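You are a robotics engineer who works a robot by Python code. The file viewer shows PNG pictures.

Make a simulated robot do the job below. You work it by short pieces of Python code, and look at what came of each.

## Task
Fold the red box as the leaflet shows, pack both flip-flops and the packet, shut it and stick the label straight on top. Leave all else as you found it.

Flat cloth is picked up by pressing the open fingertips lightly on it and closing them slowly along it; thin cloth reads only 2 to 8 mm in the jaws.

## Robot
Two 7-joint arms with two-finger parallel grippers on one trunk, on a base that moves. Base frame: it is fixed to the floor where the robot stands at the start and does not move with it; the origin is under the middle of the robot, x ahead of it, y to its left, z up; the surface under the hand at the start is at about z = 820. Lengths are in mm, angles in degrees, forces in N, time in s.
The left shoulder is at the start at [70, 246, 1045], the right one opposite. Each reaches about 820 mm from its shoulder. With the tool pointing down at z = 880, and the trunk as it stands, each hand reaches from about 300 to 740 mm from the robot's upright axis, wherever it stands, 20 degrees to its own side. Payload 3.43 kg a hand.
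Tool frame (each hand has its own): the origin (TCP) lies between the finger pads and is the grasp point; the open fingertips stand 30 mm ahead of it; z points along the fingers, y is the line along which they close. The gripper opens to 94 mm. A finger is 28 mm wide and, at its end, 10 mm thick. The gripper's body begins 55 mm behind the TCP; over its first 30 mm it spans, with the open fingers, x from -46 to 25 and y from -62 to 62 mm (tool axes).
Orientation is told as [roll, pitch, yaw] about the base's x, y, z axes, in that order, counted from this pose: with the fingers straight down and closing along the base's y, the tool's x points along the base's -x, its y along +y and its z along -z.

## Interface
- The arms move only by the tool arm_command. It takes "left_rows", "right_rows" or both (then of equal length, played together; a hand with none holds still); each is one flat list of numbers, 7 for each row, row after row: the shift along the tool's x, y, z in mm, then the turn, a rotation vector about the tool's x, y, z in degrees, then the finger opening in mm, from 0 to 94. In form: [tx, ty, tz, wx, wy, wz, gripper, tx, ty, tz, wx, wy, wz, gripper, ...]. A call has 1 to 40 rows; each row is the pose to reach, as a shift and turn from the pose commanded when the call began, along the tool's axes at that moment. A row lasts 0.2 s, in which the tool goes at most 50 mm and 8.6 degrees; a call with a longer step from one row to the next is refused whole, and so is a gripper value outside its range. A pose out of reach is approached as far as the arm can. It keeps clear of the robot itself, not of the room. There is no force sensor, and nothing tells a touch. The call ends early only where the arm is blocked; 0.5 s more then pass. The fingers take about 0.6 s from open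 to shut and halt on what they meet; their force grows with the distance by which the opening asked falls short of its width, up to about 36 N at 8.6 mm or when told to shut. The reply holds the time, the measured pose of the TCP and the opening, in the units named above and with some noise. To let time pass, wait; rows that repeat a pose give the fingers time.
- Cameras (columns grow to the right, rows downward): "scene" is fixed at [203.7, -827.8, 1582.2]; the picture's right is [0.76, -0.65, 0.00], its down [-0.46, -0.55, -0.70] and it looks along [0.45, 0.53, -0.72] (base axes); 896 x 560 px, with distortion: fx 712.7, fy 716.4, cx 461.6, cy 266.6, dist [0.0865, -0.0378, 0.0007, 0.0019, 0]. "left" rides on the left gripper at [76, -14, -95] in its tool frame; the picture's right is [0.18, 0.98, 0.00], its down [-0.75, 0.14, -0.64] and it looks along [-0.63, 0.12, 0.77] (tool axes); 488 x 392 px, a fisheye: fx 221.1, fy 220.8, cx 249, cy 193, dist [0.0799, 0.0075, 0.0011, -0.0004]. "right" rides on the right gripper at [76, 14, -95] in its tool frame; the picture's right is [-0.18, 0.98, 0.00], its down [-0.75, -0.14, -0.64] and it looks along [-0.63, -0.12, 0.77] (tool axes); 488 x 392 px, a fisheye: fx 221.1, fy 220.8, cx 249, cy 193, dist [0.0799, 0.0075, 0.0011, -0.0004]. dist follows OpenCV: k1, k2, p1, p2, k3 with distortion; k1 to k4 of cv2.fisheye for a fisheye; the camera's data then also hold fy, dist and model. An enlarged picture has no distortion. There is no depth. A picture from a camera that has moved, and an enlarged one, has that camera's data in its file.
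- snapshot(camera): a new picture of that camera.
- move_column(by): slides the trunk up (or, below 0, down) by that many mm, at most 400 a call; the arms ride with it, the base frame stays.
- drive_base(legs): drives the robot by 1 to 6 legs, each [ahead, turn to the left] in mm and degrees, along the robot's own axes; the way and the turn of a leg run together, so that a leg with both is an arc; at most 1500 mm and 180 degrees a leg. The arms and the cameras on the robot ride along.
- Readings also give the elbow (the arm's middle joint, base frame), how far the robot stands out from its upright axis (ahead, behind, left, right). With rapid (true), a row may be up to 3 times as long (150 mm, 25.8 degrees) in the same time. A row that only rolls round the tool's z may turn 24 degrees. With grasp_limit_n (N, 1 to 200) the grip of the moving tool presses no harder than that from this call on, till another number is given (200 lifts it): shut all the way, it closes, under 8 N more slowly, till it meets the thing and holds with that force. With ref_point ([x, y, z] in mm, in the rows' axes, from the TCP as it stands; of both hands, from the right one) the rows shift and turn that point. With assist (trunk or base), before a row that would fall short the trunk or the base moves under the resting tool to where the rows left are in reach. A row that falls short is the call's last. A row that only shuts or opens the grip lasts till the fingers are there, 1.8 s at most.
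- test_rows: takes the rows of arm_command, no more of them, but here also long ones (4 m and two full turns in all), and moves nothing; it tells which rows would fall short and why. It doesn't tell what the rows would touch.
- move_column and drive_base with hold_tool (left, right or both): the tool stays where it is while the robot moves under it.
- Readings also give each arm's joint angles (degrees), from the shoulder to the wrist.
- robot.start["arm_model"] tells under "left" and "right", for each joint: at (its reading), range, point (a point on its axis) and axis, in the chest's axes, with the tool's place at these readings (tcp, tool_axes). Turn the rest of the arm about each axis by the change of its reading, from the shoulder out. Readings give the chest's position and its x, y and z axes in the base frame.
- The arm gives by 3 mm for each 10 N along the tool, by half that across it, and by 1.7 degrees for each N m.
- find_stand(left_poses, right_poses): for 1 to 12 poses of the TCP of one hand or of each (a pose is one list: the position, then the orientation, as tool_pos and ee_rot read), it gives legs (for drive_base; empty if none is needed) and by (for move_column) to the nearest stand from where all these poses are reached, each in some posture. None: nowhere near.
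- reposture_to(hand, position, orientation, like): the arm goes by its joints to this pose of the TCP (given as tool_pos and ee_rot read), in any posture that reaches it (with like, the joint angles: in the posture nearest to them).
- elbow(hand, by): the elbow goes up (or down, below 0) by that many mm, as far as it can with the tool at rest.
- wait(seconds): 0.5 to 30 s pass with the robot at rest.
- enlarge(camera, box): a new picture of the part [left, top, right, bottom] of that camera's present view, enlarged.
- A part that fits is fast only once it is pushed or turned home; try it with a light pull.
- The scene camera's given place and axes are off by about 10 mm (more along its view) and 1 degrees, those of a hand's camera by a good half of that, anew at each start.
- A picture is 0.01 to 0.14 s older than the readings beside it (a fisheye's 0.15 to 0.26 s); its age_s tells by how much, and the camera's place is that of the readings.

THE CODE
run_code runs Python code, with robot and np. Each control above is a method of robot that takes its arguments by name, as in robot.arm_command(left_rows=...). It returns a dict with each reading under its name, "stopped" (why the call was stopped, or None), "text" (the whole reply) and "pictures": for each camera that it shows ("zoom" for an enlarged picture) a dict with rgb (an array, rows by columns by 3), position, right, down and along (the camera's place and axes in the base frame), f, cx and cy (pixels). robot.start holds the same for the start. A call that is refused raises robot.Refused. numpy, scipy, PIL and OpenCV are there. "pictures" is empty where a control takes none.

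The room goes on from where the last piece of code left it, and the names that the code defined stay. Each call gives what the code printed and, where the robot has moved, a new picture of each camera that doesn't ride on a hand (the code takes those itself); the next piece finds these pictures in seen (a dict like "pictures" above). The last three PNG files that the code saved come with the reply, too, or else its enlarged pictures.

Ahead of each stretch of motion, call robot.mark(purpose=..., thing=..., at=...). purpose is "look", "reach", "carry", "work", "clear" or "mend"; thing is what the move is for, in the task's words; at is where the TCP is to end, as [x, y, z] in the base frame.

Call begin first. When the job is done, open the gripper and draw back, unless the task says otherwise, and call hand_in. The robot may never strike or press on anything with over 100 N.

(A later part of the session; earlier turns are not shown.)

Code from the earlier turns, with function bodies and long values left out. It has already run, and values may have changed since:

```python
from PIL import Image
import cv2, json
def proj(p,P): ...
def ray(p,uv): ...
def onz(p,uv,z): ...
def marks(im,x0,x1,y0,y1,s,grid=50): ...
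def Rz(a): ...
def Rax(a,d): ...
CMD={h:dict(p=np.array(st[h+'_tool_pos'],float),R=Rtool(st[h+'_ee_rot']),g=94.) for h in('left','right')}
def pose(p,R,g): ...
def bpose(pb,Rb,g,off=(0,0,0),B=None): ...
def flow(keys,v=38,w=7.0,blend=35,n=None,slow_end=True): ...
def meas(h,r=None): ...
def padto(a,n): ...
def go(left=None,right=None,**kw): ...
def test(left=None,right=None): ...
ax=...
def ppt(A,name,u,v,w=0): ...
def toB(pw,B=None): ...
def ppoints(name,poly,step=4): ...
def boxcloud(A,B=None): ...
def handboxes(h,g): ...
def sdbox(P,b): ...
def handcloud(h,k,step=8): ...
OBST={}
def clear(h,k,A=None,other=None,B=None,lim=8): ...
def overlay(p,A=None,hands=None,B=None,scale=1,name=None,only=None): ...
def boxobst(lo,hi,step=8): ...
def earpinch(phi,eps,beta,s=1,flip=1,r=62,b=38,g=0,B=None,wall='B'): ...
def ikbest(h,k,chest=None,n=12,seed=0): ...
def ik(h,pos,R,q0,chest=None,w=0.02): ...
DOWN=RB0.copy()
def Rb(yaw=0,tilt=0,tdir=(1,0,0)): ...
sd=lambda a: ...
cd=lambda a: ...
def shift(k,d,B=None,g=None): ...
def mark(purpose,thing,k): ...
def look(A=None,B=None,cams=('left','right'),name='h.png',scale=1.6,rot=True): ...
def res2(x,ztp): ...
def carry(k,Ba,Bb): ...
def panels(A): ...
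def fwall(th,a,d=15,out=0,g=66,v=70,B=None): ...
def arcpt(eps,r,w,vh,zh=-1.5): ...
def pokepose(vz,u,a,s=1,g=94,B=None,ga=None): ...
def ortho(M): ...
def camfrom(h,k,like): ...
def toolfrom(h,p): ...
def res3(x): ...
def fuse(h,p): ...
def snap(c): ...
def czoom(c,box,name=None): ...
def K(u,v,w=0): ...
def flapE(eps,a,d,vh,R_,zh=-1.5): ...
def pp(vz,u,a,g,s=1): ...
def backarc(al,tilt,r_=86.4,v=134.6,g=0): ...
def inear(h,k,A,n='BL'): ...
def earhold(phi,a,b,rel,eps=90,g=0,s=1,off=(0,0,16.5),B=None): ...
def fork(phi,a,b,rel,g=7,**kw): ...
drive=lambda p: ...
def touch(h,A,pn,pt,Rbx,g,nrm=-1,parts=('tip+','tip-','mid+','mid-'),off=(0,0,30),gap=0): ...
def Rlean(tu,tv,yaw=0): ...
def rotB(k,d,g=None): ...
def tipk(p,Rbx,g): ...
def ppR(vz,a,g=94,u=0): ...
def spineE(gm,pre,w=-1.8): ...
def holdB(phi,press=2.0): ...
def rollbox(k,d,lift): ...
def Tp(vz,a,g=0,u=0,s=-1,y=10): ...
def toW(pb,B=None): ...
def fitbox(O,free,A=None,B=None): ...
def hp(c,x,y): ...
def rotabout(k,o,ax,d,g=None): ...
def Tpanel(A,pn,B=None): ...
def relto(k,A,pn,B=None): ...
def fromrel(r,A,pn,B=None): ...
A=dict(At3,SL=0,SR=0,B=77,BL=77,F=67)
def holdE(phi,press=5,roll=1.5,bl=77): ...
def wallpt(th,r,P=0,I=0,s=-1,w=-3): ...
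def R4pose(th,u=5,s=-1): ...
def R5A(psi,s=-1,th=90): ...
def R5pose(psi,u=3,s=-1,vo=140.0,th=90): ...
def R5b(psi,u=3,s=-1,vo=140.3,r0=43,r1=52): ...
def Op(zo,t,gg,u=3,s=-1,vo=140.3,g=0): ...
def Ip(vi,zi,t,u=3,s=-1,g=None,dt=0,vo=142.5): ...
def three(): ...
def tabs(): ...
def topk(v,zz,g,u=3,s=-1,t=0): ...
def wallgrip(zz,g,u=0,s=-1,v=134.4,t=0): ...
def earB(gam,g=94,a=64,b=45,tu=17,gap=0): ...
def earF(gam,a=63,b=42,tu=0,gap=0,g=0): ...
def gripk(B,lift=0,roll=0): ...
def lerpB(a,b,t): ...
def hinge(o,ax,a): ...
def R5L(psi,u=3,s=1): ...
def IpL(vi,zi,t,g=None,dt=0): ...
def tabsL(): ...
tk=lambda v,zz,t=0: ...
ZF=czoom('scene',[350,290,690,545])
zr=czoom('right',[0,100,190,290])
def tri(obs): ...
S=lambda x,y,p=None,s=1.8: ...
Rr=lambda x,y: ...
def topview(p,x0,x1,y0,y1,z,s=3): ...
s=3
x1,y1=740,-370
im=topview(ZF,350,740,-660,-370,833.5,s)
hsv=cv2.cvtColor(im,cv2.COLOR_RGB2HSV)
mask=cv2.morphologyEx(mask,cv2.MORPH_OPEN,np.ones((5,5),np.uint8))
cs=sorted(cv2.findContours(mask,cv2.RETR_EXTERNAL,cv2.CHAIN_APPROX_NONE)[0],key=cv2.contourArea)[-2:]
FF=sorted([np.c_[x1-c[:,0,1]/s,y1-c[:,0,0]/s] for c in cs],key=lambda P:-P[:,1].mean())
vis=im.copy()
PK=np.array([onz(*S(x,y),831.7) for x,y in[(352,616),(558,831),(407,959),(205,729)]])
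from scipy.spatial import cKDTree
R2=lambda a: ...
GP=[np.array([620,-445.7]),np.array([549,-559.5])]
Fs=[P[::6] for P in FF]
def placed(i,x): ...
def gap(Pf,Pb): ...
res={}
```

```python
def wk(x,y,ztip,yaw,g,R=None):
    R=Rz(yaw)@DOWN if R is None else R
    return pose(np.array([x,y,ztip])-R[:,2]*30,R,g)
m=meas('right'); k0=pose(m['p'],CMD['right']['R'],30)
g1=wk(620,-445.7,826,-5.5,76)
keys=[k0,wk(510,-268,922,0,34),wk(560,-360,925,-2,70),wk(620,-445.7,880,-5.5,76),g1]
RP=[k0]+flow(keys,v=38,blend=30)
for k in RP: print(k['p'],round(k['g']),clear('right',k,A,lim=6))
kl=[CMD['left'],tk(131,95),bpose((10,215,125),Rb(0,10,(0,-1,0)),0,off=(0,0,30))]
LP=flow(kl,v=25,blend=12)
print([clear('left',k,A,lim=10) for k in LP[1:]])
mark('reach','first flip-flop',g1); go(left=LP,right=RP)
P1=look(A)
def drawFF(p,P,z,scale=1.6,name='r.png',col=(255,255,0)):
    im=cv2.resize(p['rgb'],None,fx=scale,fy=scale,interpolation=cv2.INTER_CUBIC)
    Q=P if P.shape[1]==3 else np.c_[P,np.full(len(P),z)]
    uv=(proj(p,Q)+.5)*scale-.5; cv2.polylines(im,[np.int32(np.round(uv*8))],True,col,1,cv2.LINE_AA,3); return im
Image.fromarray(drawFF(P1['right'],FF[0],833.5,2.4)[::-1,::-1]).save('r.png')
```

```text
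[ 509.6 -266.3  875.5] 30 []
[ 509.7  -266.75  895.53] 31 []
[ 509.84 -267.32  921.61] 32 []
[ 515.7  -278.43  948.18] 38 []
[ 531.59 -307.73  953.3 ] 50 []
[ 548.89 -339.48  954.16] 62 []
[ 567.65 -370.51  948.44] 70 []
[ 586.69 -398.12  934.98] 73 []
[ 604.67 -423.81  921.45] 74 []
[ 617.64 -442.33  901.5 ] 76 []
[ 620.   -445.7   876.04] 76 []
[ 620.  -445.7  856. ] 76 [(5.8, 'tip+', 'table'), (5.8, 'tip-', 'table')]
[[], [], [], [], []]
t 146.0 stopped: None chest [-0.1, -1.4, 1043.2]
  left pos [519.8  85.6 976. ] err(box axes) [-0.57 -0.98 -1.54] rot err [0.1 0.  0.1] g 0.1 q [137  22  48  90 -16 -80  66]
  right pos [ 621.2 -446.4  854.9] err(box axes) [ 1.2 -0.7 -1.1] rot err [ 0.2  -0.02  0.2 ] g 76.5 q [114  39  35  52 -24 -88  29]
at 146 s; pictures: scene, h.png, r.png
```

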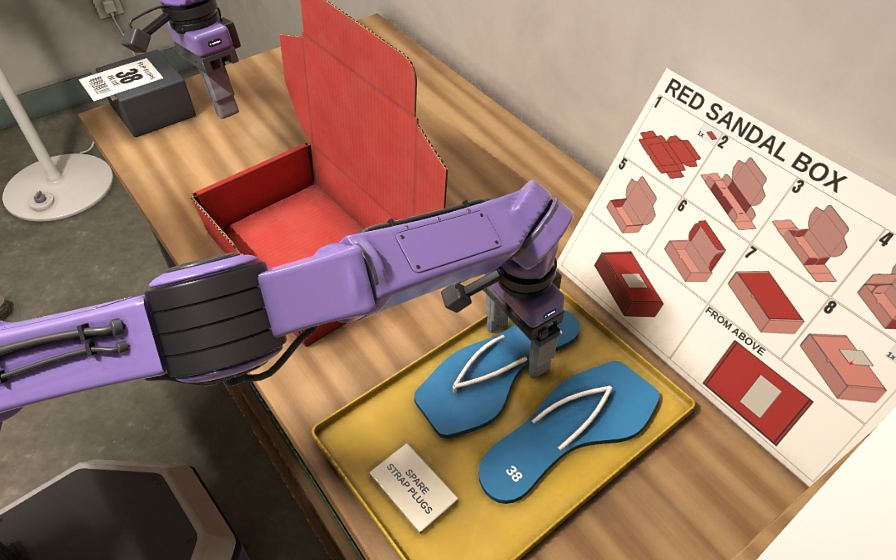

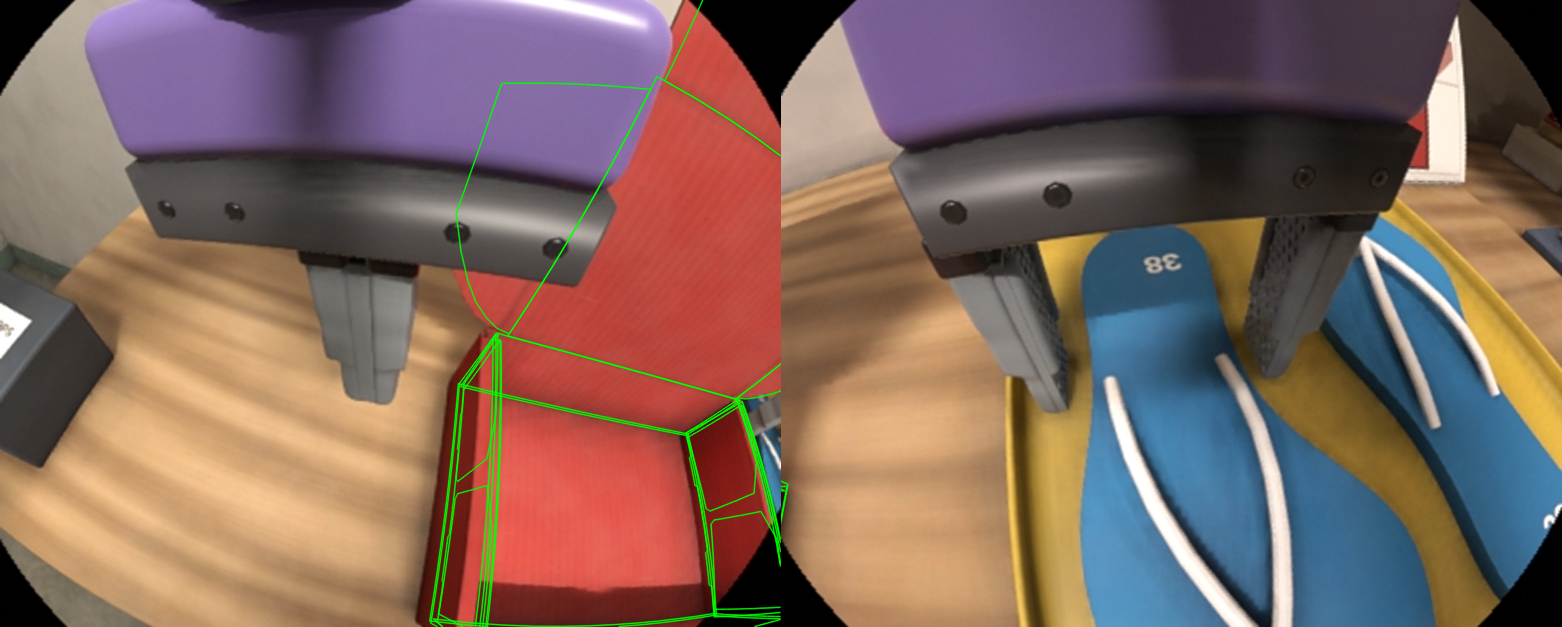

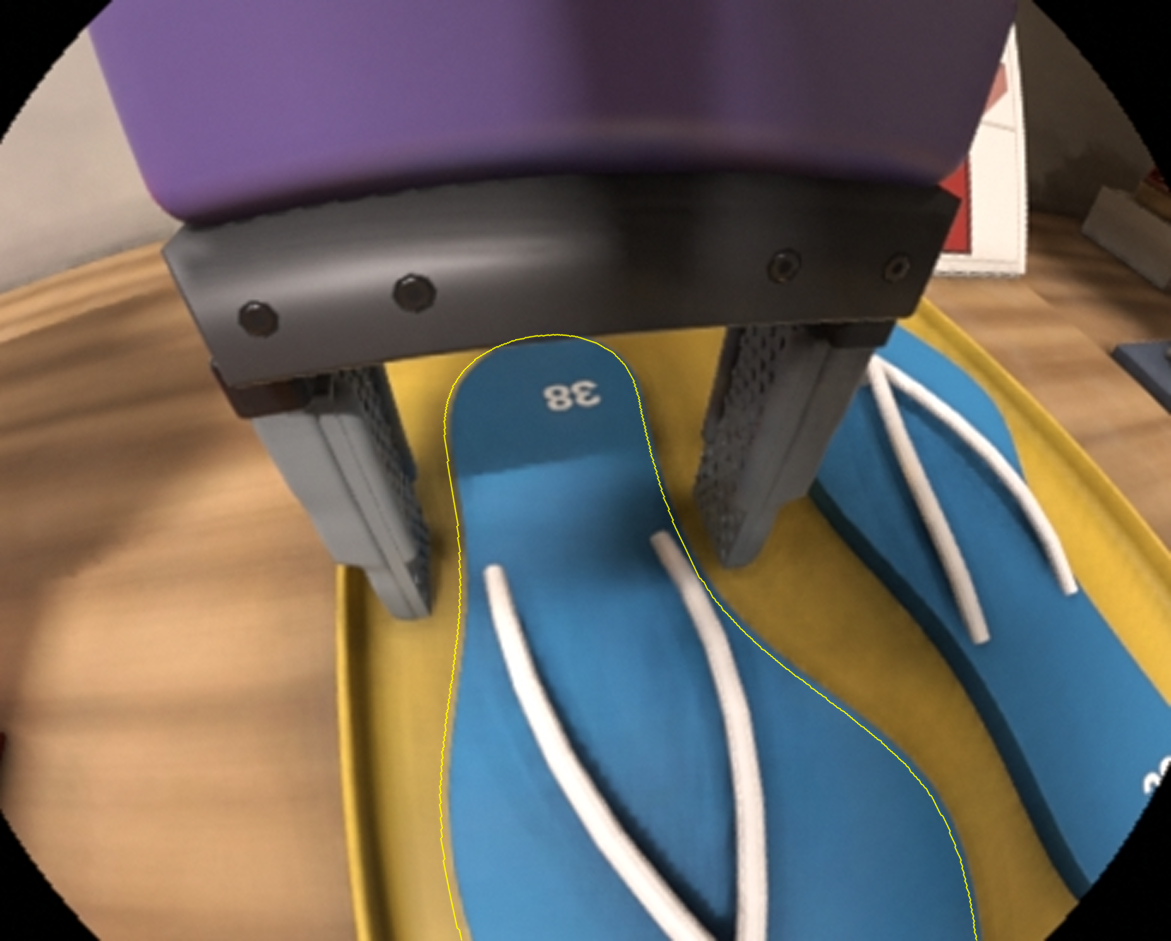

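```python
g1c=dict(g1,g=0)
mark('reach','first flip-flop',g1c); go(right=[g1c],grasp_limit_n=18)
z=czoom('scene',[170,120,350,260]); overlay(z,A,scale=1.8,name='z1.png',only=['F','floor','SL','B'])
zl=czoom('left',[20,0,240,220]); Image.fromarray(overlay(zl,A,scale=2,only=['F','floor','SL','SR','B'])[::-1,::-1]).save('l.png')
p=snap('right'); Image.fromarray(drawFF(p,FF[0],833.5,2.4)[::-1,::-1]).save('r.png')
```

```text
t 147.2 stopped: None chest [-0.3, -1.3, 1043.2]
  left pos [519.5  85.9 976. ] err(box axes) [-0.87 -0.68 -1.54] rot err [0.1 0.  0.1] g 0.1 q [137  22  48  90 -16 -80  66]
  right pos [ 620.8 -446.1  854.8] err(box axes) [ 0.8 -0.4 -1.2] rot err [ 0.2  -0.02  0.2 ] g 60.1 q [114  39  35  53 -24 -88  29]
at 147 s; pictures: scene, z1.png, l.png, r.png
```

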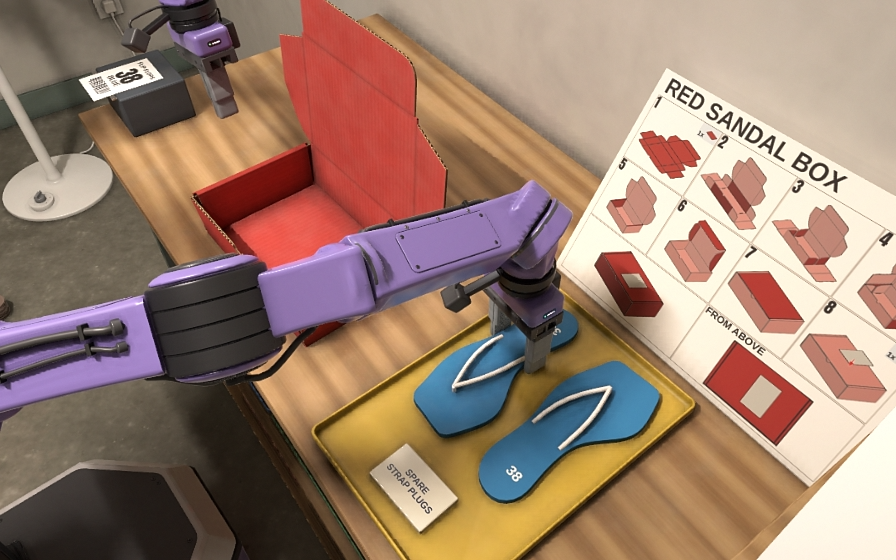

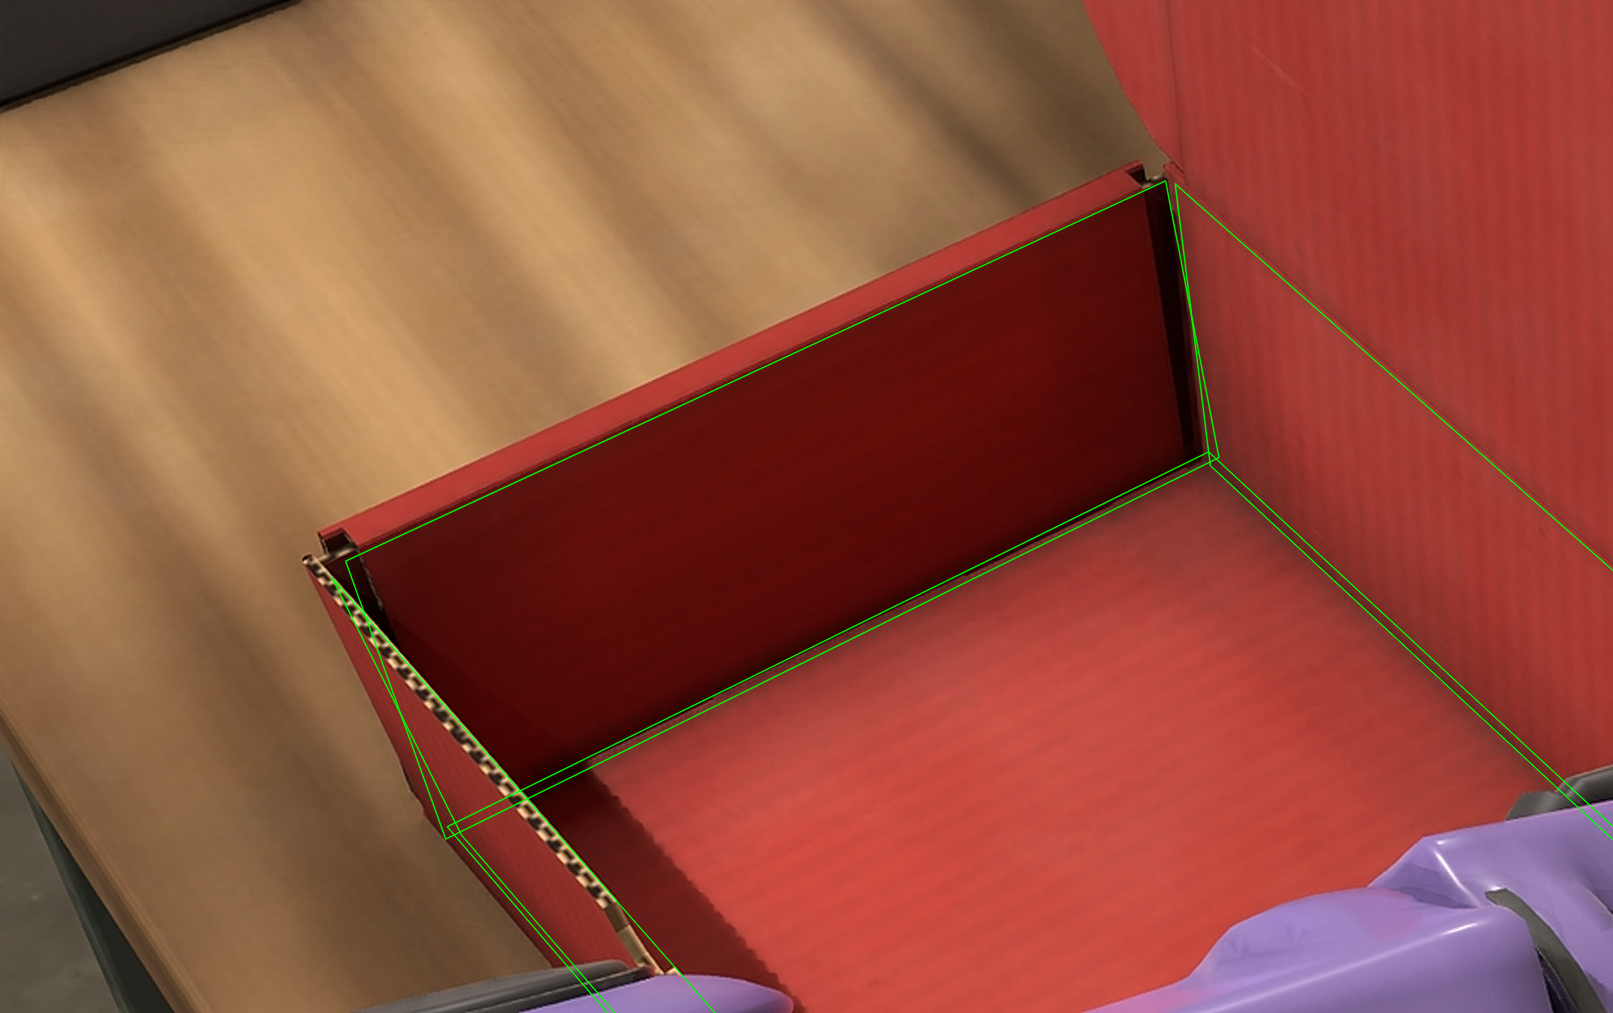

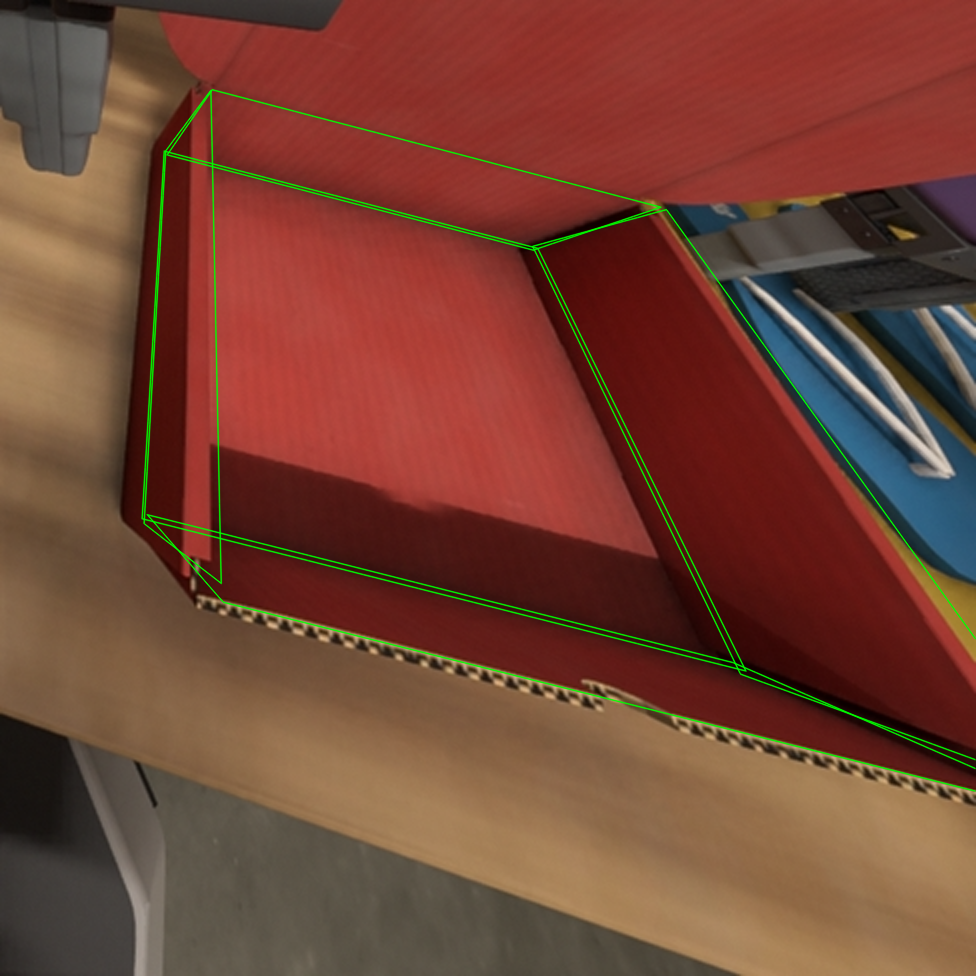

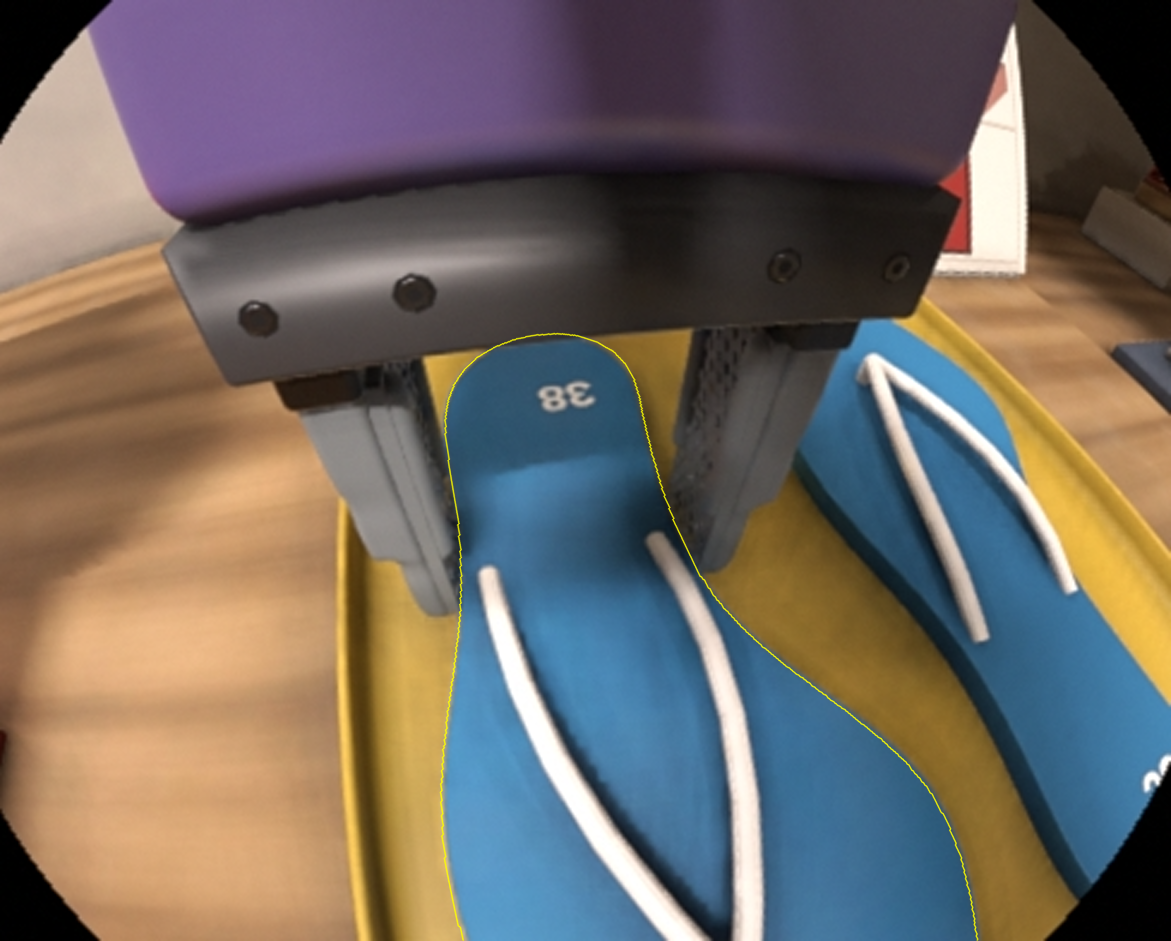

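```python
Lz=lambda x,y:(zl,2,(975-x,975-y))
O=[(z,1.8,(320,535),'SL',K(-93.5,215,-2)),(z,1.8,(1139,163),'SL',K(93.5,215,-2)),(z,1.8,(307,558),'F',K(-167,136,-1.5)),(z,1.8,(1187,456),'IL',K(86.5,294.5,-3)),
(*Lz(122,515),'SL',K(-93.5,138.7,-3)),(*Lz(152,152),'SL',K(93.5,138.7,-3)),(*Lz(197,602),'F',K(-167,136,-1.5)),(*Lz(521,251),'IR',K(86.5,-294.5,-3))]
z2=czoom('scene',[270,0,470,350]); 
a,b=fitbox(O,['x','y','yaw','F'],A=A); BOX=b; A['F']=a['F']
overlay(z2,A,scale=1.8,name='z1.png')
def inhand(P,zz,k):  # outline in tool axes
    return (np.c_[P,np.full(len(P),zz)]-k['p'])@k['R']
mR=meas('right'); T1=np.vstack([inhand(FF[0][::4],833.5,mR),inhand(FF[0][::4],823.5,mR)])
def atpose(T,k): return T@k['R'].T+k['p']
def placek(u,v,ztip,yaw,lean,g=0):
    R=Rz(BOX['yaw'])@Rax([0,1,0],-lean)@Rz(yaw)@DOWN
    return pose(toW([u,v,ztip])-R[:,2]*30,R,g)
for lean,zt in((10,8),(8,7)):
    k=placek(42,35.5,zt,77.5,lean); Q=toB(atpose(T1,k)); print(lean,Q.min(0),Q.max(0),k['R'][:,2],clear('right',dict(k,g=67),A,lim=20))
```

```text
{'x': 508.8, 'y': -126.3, 'yaw': -0.3, 'F': 85.5} res [0.49 0.41 0.72 0.98 1.61 3.11 0.39 0.95]
10 [ -12.25 -123.38   -2.7 ] [ 86.82 123.04  24.61] [ 0.17 -0.   -0.98] [(0.3, 'tip+', 'floor'), (2.9, 'tip+', 'table'), (4.2, 'tip-', 'B'), (4.3, 'mid-', 'B'), (11.4, 'mid-', 'lid'), (13.2, 'tip-', 'floor'), (13.3, 'rail', 'lid'), (15.2, 'mount-', 'lid'), (16.0, 'tip-', 'table'), (18.6, 'body', 'lid')]
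8 [ -12.24 -123.38   -1.86] [ 87.03 123.04  22.11] [ 0.14 -0.   -0.99] [(0.8, 'tip+', 'floor'), (2.9, 'mid-', 'B'), (3.5, 'tip+', 'table'), (3.9, 'tip-', 'B'), (9.6, 'mid-', 'lid'), (9.8, 'rail', 'lid'), (11.2, 'tip-', 'floor'), (12.2, 'mount-', 'lid'), (13.9, 'tip-', 'table'), (14.7, 'body', 'lid'), (16.7, 'mount-', 'B')]
at 147 s; pictures: z1.png
```

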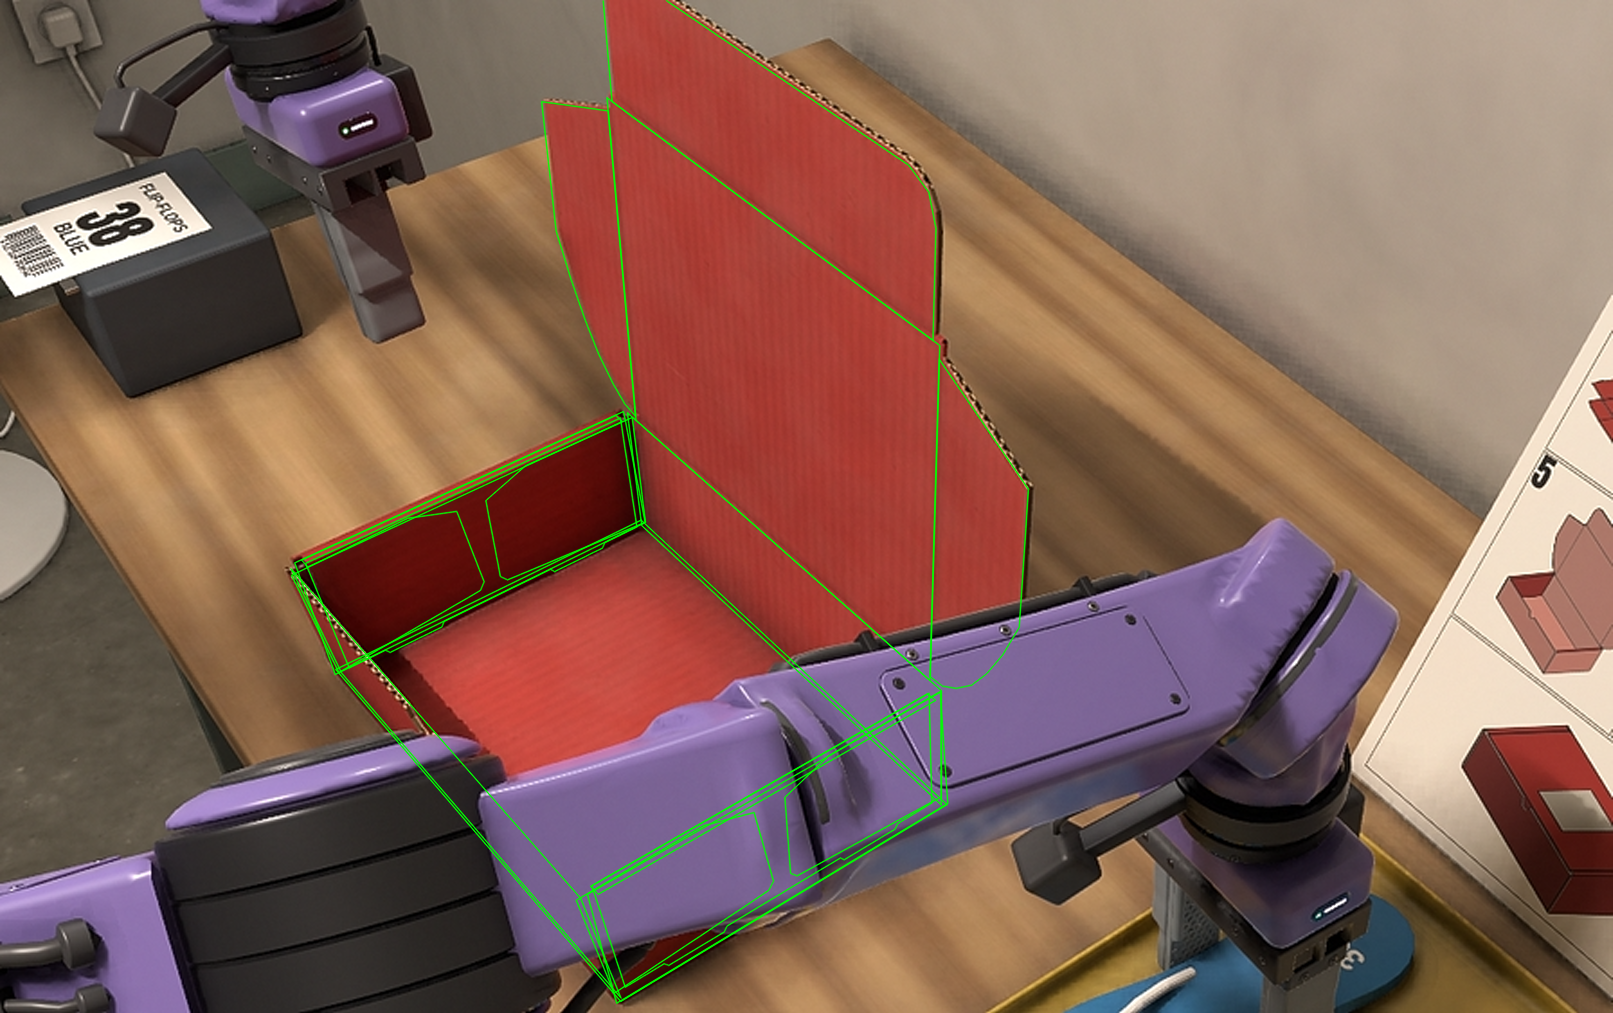

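```python
def objclear(T,k,A):
    P=atpose(T,k); out=[]
    for n,C in {**boxcloud(A),**OBST}.items():
        d=cKDTree(C).query(P)[0].min()-1.5
        out.append((round(float(d),1),n))
    return sorted(out)[:2]
hov=placek(22,35.5,88,77.5,4)
keys=[CMD['right'],wk(616,-445,872,-2,0),wk(570,-400,925,25,0),wk(535,-270,935,62,0),placek(15,25,108,77.5,2),hov]
RP=flow(keys,v=36,w=7,blend=35)
for k in RP: print(k['p'],objclear(T1,k,A),clear('right',dict(k,g=60),A,other=CMD['left'],lim=20))
test(right=RP)
```

```text
[ 618.36 -445.41  874.91] [(12.9, 'trayrim'), (137.6, 'DR')] [(16.2, 'tip+', 'trayrim')]
[ 614.37 -442.89  897.32] [(29.8, 'trayrim'), (126.7, 'DR')] []
[ 605.86 -435.07  913.55] [(43.9, 'trayrim'), (113.8, 'DR')] []
[ 596.03 -425.47  925.01] [(54.1, 'trayrim'), (95.7, 'DR')] []
[ 585.36 -415.03  937.3 ] [(66.4, 'trayrim'), (74.5, 'DR')] []
[ 574.58 -402.56  949.12] [(50.9, 'DR'), (78.2, 'trayrim')] []
[ 565.8  -383.49  955.91] [(24.2, 'DR'), (67.2, 'SR')] []
[ 558.88 -358.71  958.18] [(0.6, 'DR'), (40.5, 'lid')] [(18.2, 'pack', 'DR')]
[ 552.02 -333.23  960.14] [(-0.5, 'DR'), (10.5, 'lid')] [(5.3, 'pack', 'DR')]
[ 545.16 -307.75  962.1 ] [(-0.6, 'DR'), (0.2, 'lid')] [(6.3, 'rail', 'DR'), (8.4, 'body', 'DR'), (8.4, 'pack', 'DR'), (14.3, 'mid-', 'DR'), (14.5, 'mount-', 'DR')]
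[ 538.43 -281.02  963.92] [(3.4, 'lid'), (10.1, 'DR')] [(14.1, 'rail', 'DR'), (16.5, 'body', 'DR'), (19.3, 'mid-', 'DR'), (19.8, 'pack', 'DR')]
[ 533.4  -245.96  964.36] [(13.5, 'lid'), (34.1, 'SR')] []
[ 530.81 -211.82  963.61] [(19.1, 'lid'), (32.8, 'SR')] []
[ 528.49 -179.7   962.85] [(24.4, 'lid'), (31.7, 'SR')] []
[ 526.36 -150.11  962.14] [(29.0, 'lid'), (30.7, 'SR')] []
[ 524.59 -123.58  961.12] [(29.6, 'SR'), (29.7, 'PR')] []
[ 524.63 -101.33  955.76] [(25.7, 'IR'), (25.8, 'PR')] []
[528.85 -90.9  940.93] [(14.5, 'IR'), (14.6, 'IL')] []
every row is in reach
at 147 s; pictures: scene
```

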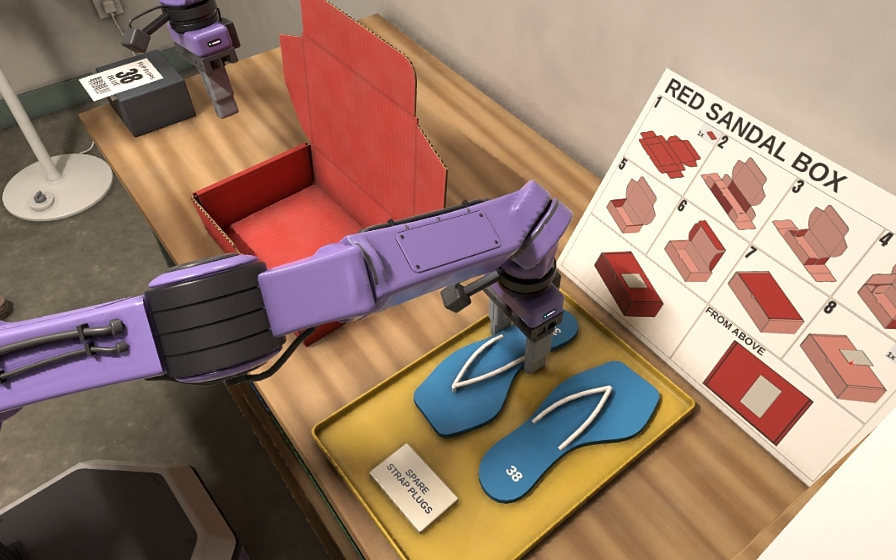

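```python
keys=[CMD['right'],wk(612,-445,872,-2,0),wk(548,-428,920,26,0),wk(505,-330,933,60,0),placek(8,15,108,77.5,2),hov]
RP=flow(keys,v=38,w=7.5,blend=35)
ok=True
for k in RP:
    oc=objclear(T1,k,A); hc=clear('right',dict(k,g=60),A,other=CMD['left'],lim=20); print(k['p'],oc,hc)
    if oc[0][0]<12: ok=False
if ok:
    mark('carry','first flip-flop',placek(40.5,35.5,9,77.5,8)); go(right=RP)
    p=snap('right'); im=drawFF(p,atpose(inhand(FF[0],833.5,mR),meas('right')),0,2.4); Image.fromarray(im[::-1,::-1]).save('r.png')
    z=czoom('scene',[170,100,470,350]); Image.fromarray(drawFF(z,atpose(inhand(FF[0],833.5,mR),meas('right')),0,1.8)).save('z1.png')
    p=snap('left'); Image.fromarray(drawFF(p,atpose(inhand(FF[0],833.5,mR),meas('right')),0,2.4)[::-1,::-1]).save('l.png')
```

```text
[ 616.5  -445.39  876.15] [(13.4, 'trayrim'), (137.4, 'DR')] [(16.7, 'tip+', 'trayrim')]
[ 608.89 -444.    899.48] [(32.5, 'trayrim'), (127.9, 'DR')] []
[ 595.95 -440.74  914.04] [(45.7, 'trayrim'), (116.5, 'DR')] []
[ 581.54 -436.91  924.85] [(54.3, 'trayrim'), (101.8, 'DR')] []
[ 565.88 -432.75  936.59] [(65.7, 'trayrim'), (85.3, 'DR')] []
[ 550.75 -424.96  947.09] [(67.1, 'DR'), (76.2, 'trayrim')] []
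[ 539.07 -407.64  952.7 ] [(44.3, 'DR'), (81.8, 'trayrim')] []
[ 529.18 -385.1   955.69] [(23.4, 'DR'), (58.8, 'PR')] []
[ 519.15 -362.24  958.72] [(14.7, 'DR'), (37.9, 'PR')] []
[ 509.56 -337.09  961.64] [(27.0, 'DR'), (31.6, 'SR')] []
[ 506.62 -298.2   962.69] [(32.5, 'SR'), (32.6, 'PR')] []
[ 508.47 -259.72  962.35] [(31.9, 'SR'), (32.0, 'PR')] []
[ 510.3  -222.87  962.01] [(31.0, 'SR'), (31.1, 'PR')] []
[ 512.01 -188.22  961.69] [(30.3, 'SR'), (30.4, 'PR')] []
[ 513.59 -156.3   961.4 ] [(29.8, 'SR'), (29.9, 'PR')] []
[ 515.53 -127.74  960.25] [(28.6, 'SR'), (28.7, 'PR')] []
[ 520.58 -104.61  953.6 ] [(22.8, 'IR'), (22.9, 'PR')] []
[528.85 -90.9  940.93] [(14.5, 'IR'), (14.6, 'IL')] []
t 151.3 stopped: None chest [0.2, -1.1, 1043.3]
  left pos [519.3  85.9 976.6] err(box axes) [-1.07 -0.68 -0.94] rot err [0.1 0.  0.1] g 0.1 q [137  22  48  90 -16 -80  66]
  right pos [529.1 -90.8 941.9] err(box axes) [0.25 0.11 0.97] rot err [ 0.08  0.19 -0.07] g 59.7 q [127  23  57  91 -33 -87   2]
at 151 s; pictures: scene, r.png, z1.png, l.png
```

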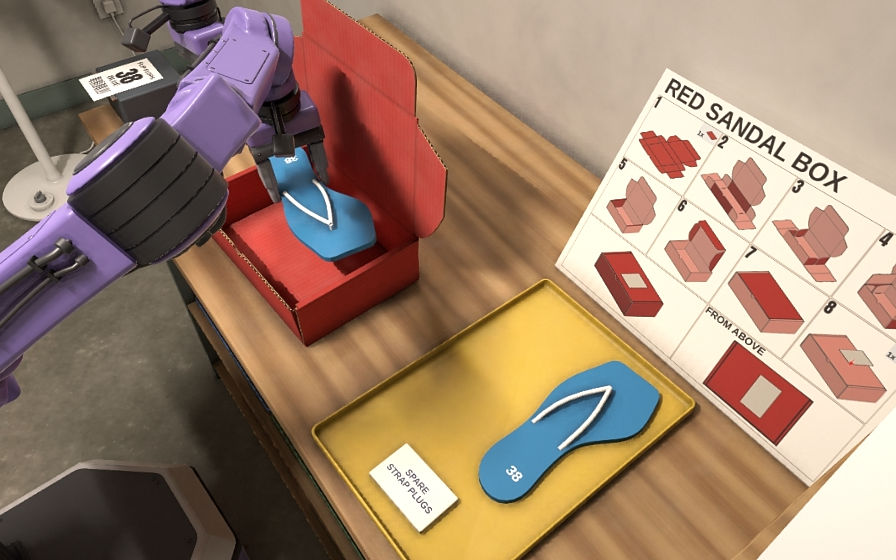

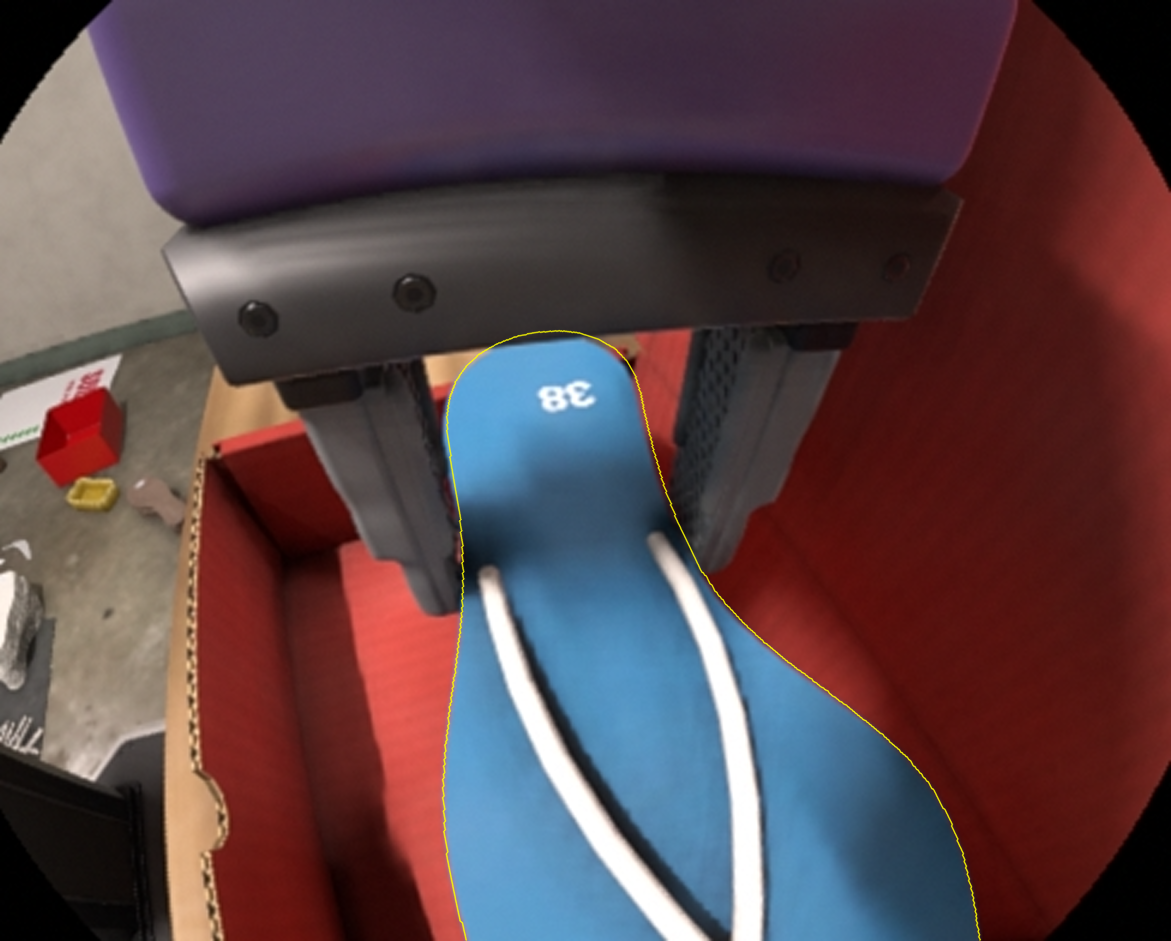

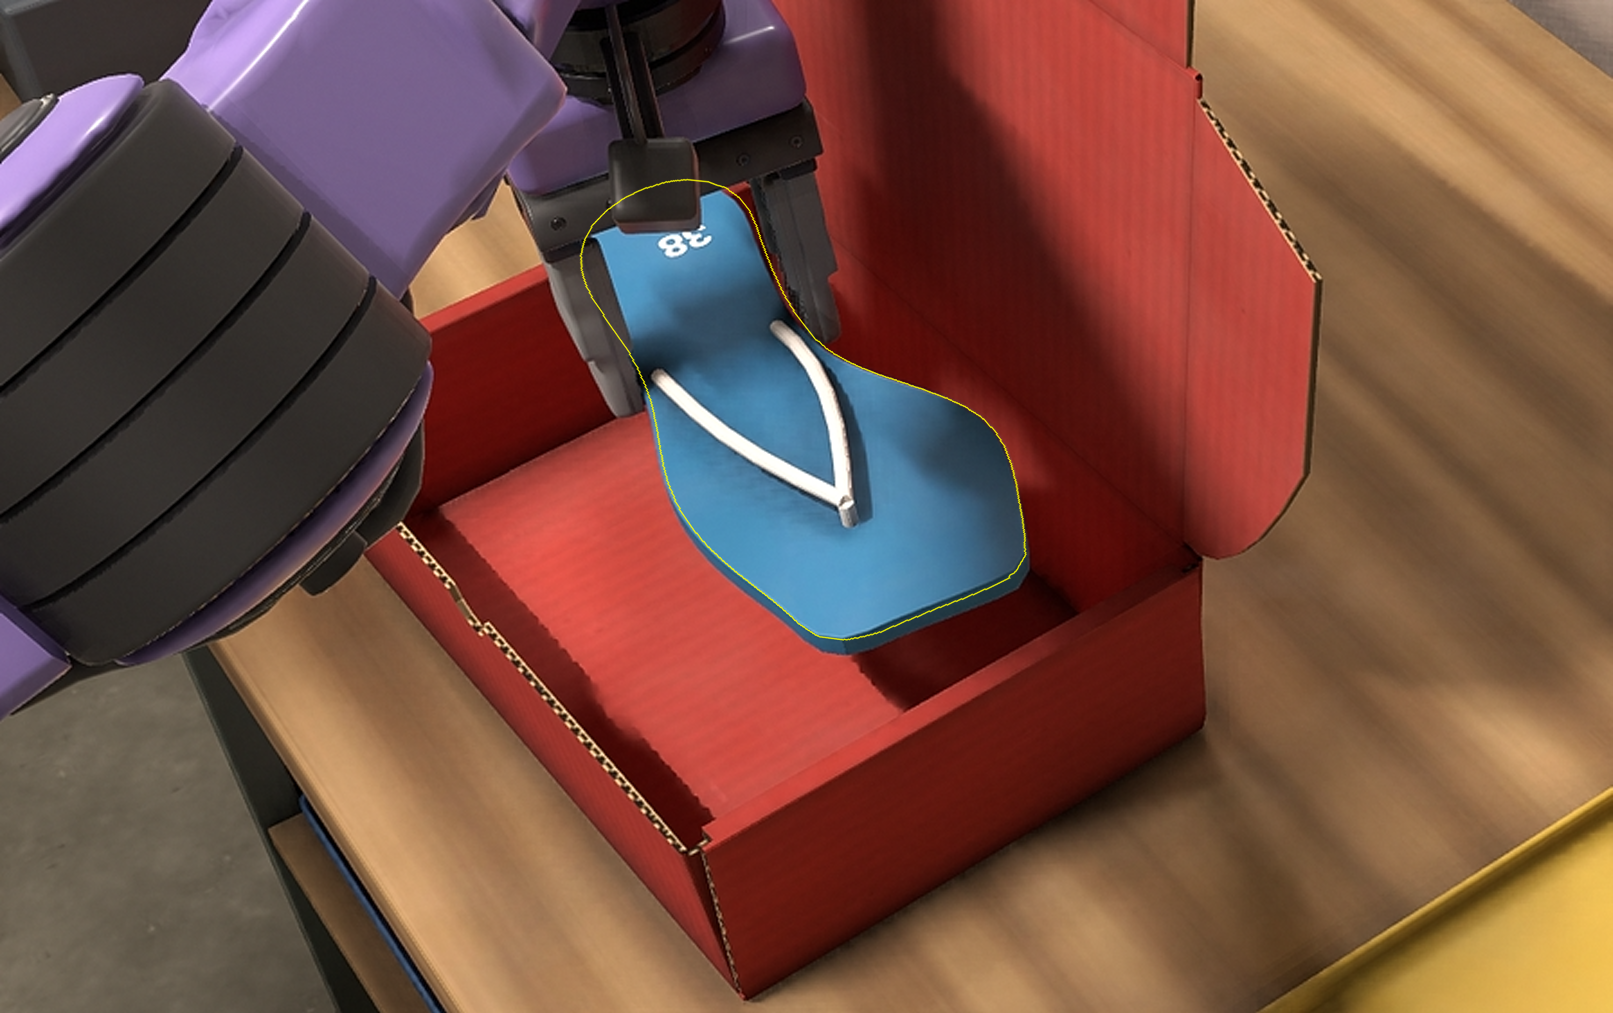

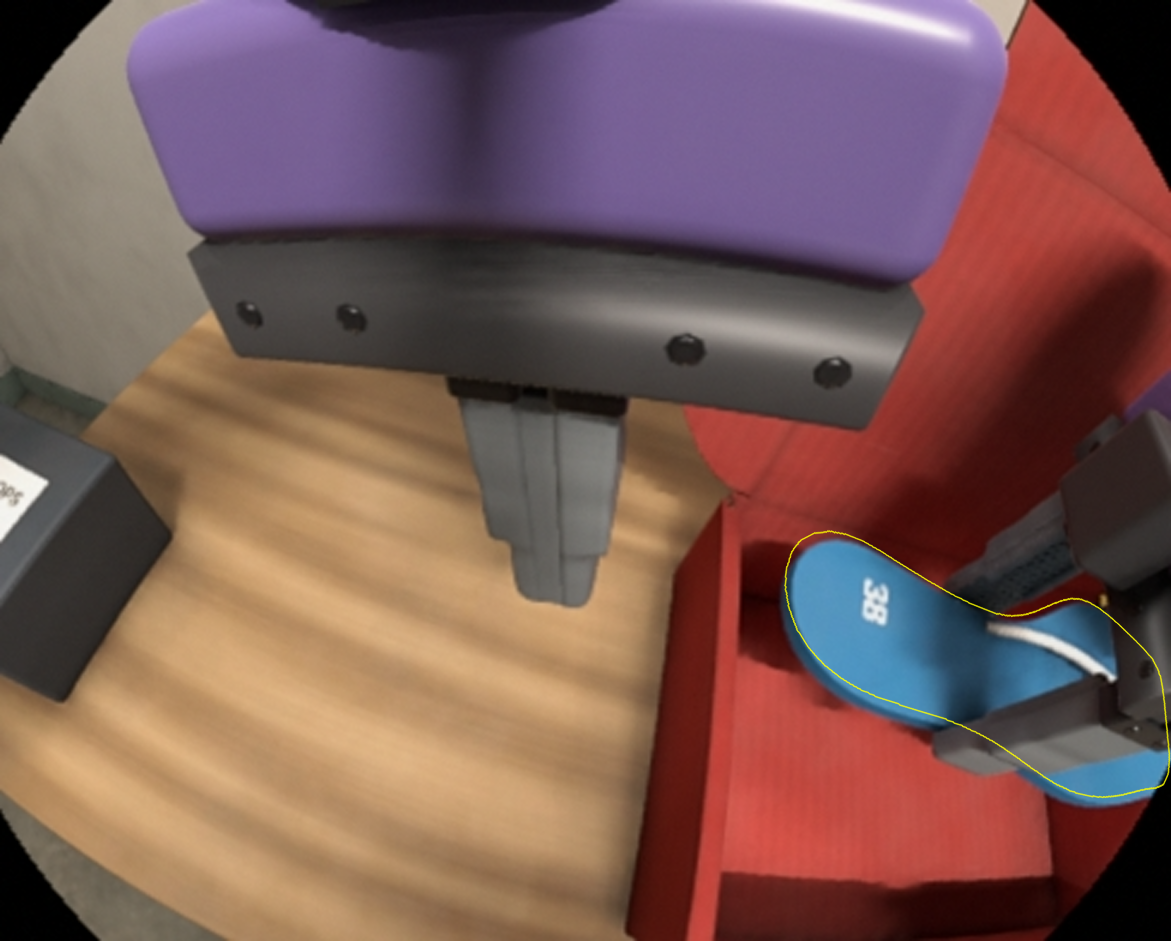

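```python
pk=placek(40.5,35.5,8.5,77.5,8)
RP=flow([CMD['right'],placek(33,35.5,45,77.5,7),pk],v=24,blend=15)
print([objclear(T1,k,A)[0] for k in RP])
mark('carry','first flip-flop',pk); go(right=RP)
go(right=[dict(pk,g=68)])
g2=wk(549,-559.5,826,0,76)
keys=[CMD['right'],placek(28,35.5,75,77.5,7,68),placek(10,-20,112,70,2,70),wk(515,-330,935,35,76),wk(549,-545,895,2,76),wk(549,-559.5,860,0,76),g2]
RP=flow(keys,v=42,w=8,blend=30)
for k in RP: print(k['p'],clear('right',k,A,other=CMD['left'],lim=12))
mark('reach','second flip-flop',g2); go(right=RP)
p=snap('right'); Image.fromarray(drawFF(p,FF[1],833.5,2.4)[::-1,::-1]).save('r.png')
p=snap('left'); Image.fromarray(overlay(p,A,scale=2.4,only=['floor','F','SL'])[::-1,::-1]).save('l.png')
z=czoom('scene',[170,100,470,350]); overlay(z,A,scale=1.8,name='z1.png',only=['floor','F','SL'])
```

```text
[(6.6, 'IR'), (6.6, 'IR'), (6.6, 'IR'), (-0.3, 'floor')]
t 152.7 stopped: None chest [-0.1, -1.3, 1043.4]
  left pos [519.   85.7 976.8] err(box axes) [-1.36 -0.88 -0.74] rot err [0.1 0.  0.1] g 0.1 q [137  22  48  90 -16 -80  66]
  right pos [547.  -90.6 861. ] err(box axes) [ 1.73  0.39 -0.21] rot err [ 0.25 -0.14 -0.07] g 59.7 q [120  22  53  93 -48 -74   2]
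t 153.4 stopped: None chest [0.2, -0.7, 1044.6]
  left pos [519.   85.6 976.8] err(box axes) [-1.36 -0.98 -0.74] rot err [0.1 0.  0.1] g 0.1 q [137  22  48  90 -16 -80  66]
  right pos [547.2 -91.1 860.6] err(box axes) [ 1.93 -0.11 -0.61] rot err [ 0.17 -0.02 -0.06] g 68.3 q [119  23  54  93 -49 -74   2]
[541.34 -90.96 883.04] [(9.2, 'mid-', 'B'), (10.2, 'tip-', 'B'), (11.2, 'mid-', 'lid')]
[536.39 -91.94 909.67] []
[ 529.32 -105.89  936.41] []
[ 521.59 -134.11  955.55] []
[ 517.37 -170.49  964.82] []
[ 516.72 -210.86  964.99] []
[ 516.11 -252.89  964.99] []
[ 515.49 -295.91  965.  ] []
[ 517.06 -339.12  962.64] []
[ 523.08 -381.1   955.49] []
[ 529.54 -421.93  947.9 ] []
[ 535.74 -461.16  940.6 ] []
[ 541.59 -498.14  933.72] []
[ 546.81 -531.86  925.86] []
[ 549.   -553.41  904.56] []
[ 549.   -559.31  878.18] []
[ 549.  -559.5  856. ] [(5.8, 'tip+', 'table'), (5.8, 'tip-', 'table')]
t 157.3 stopped: None chest [0.1, -0.8, 1045.1]
  left pos [519.   85.5 976.9] err(box axes) [-1.36 -1.08 -0.64] rot err [0.1 0.  0.1] g 0.1 q [137  22  48  90 -16 -80  66]
  right pos [ 550.1 -560.7  855.9] err(box axes) [ 1.11 -1.2  -0.1 ] rot err [ 0.1  0.1 -0.1] g 75.9 q [123  55  30  59 -31 -88  15]
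at 157 s; pictures: scene, r.png, l.png, z1.png
```

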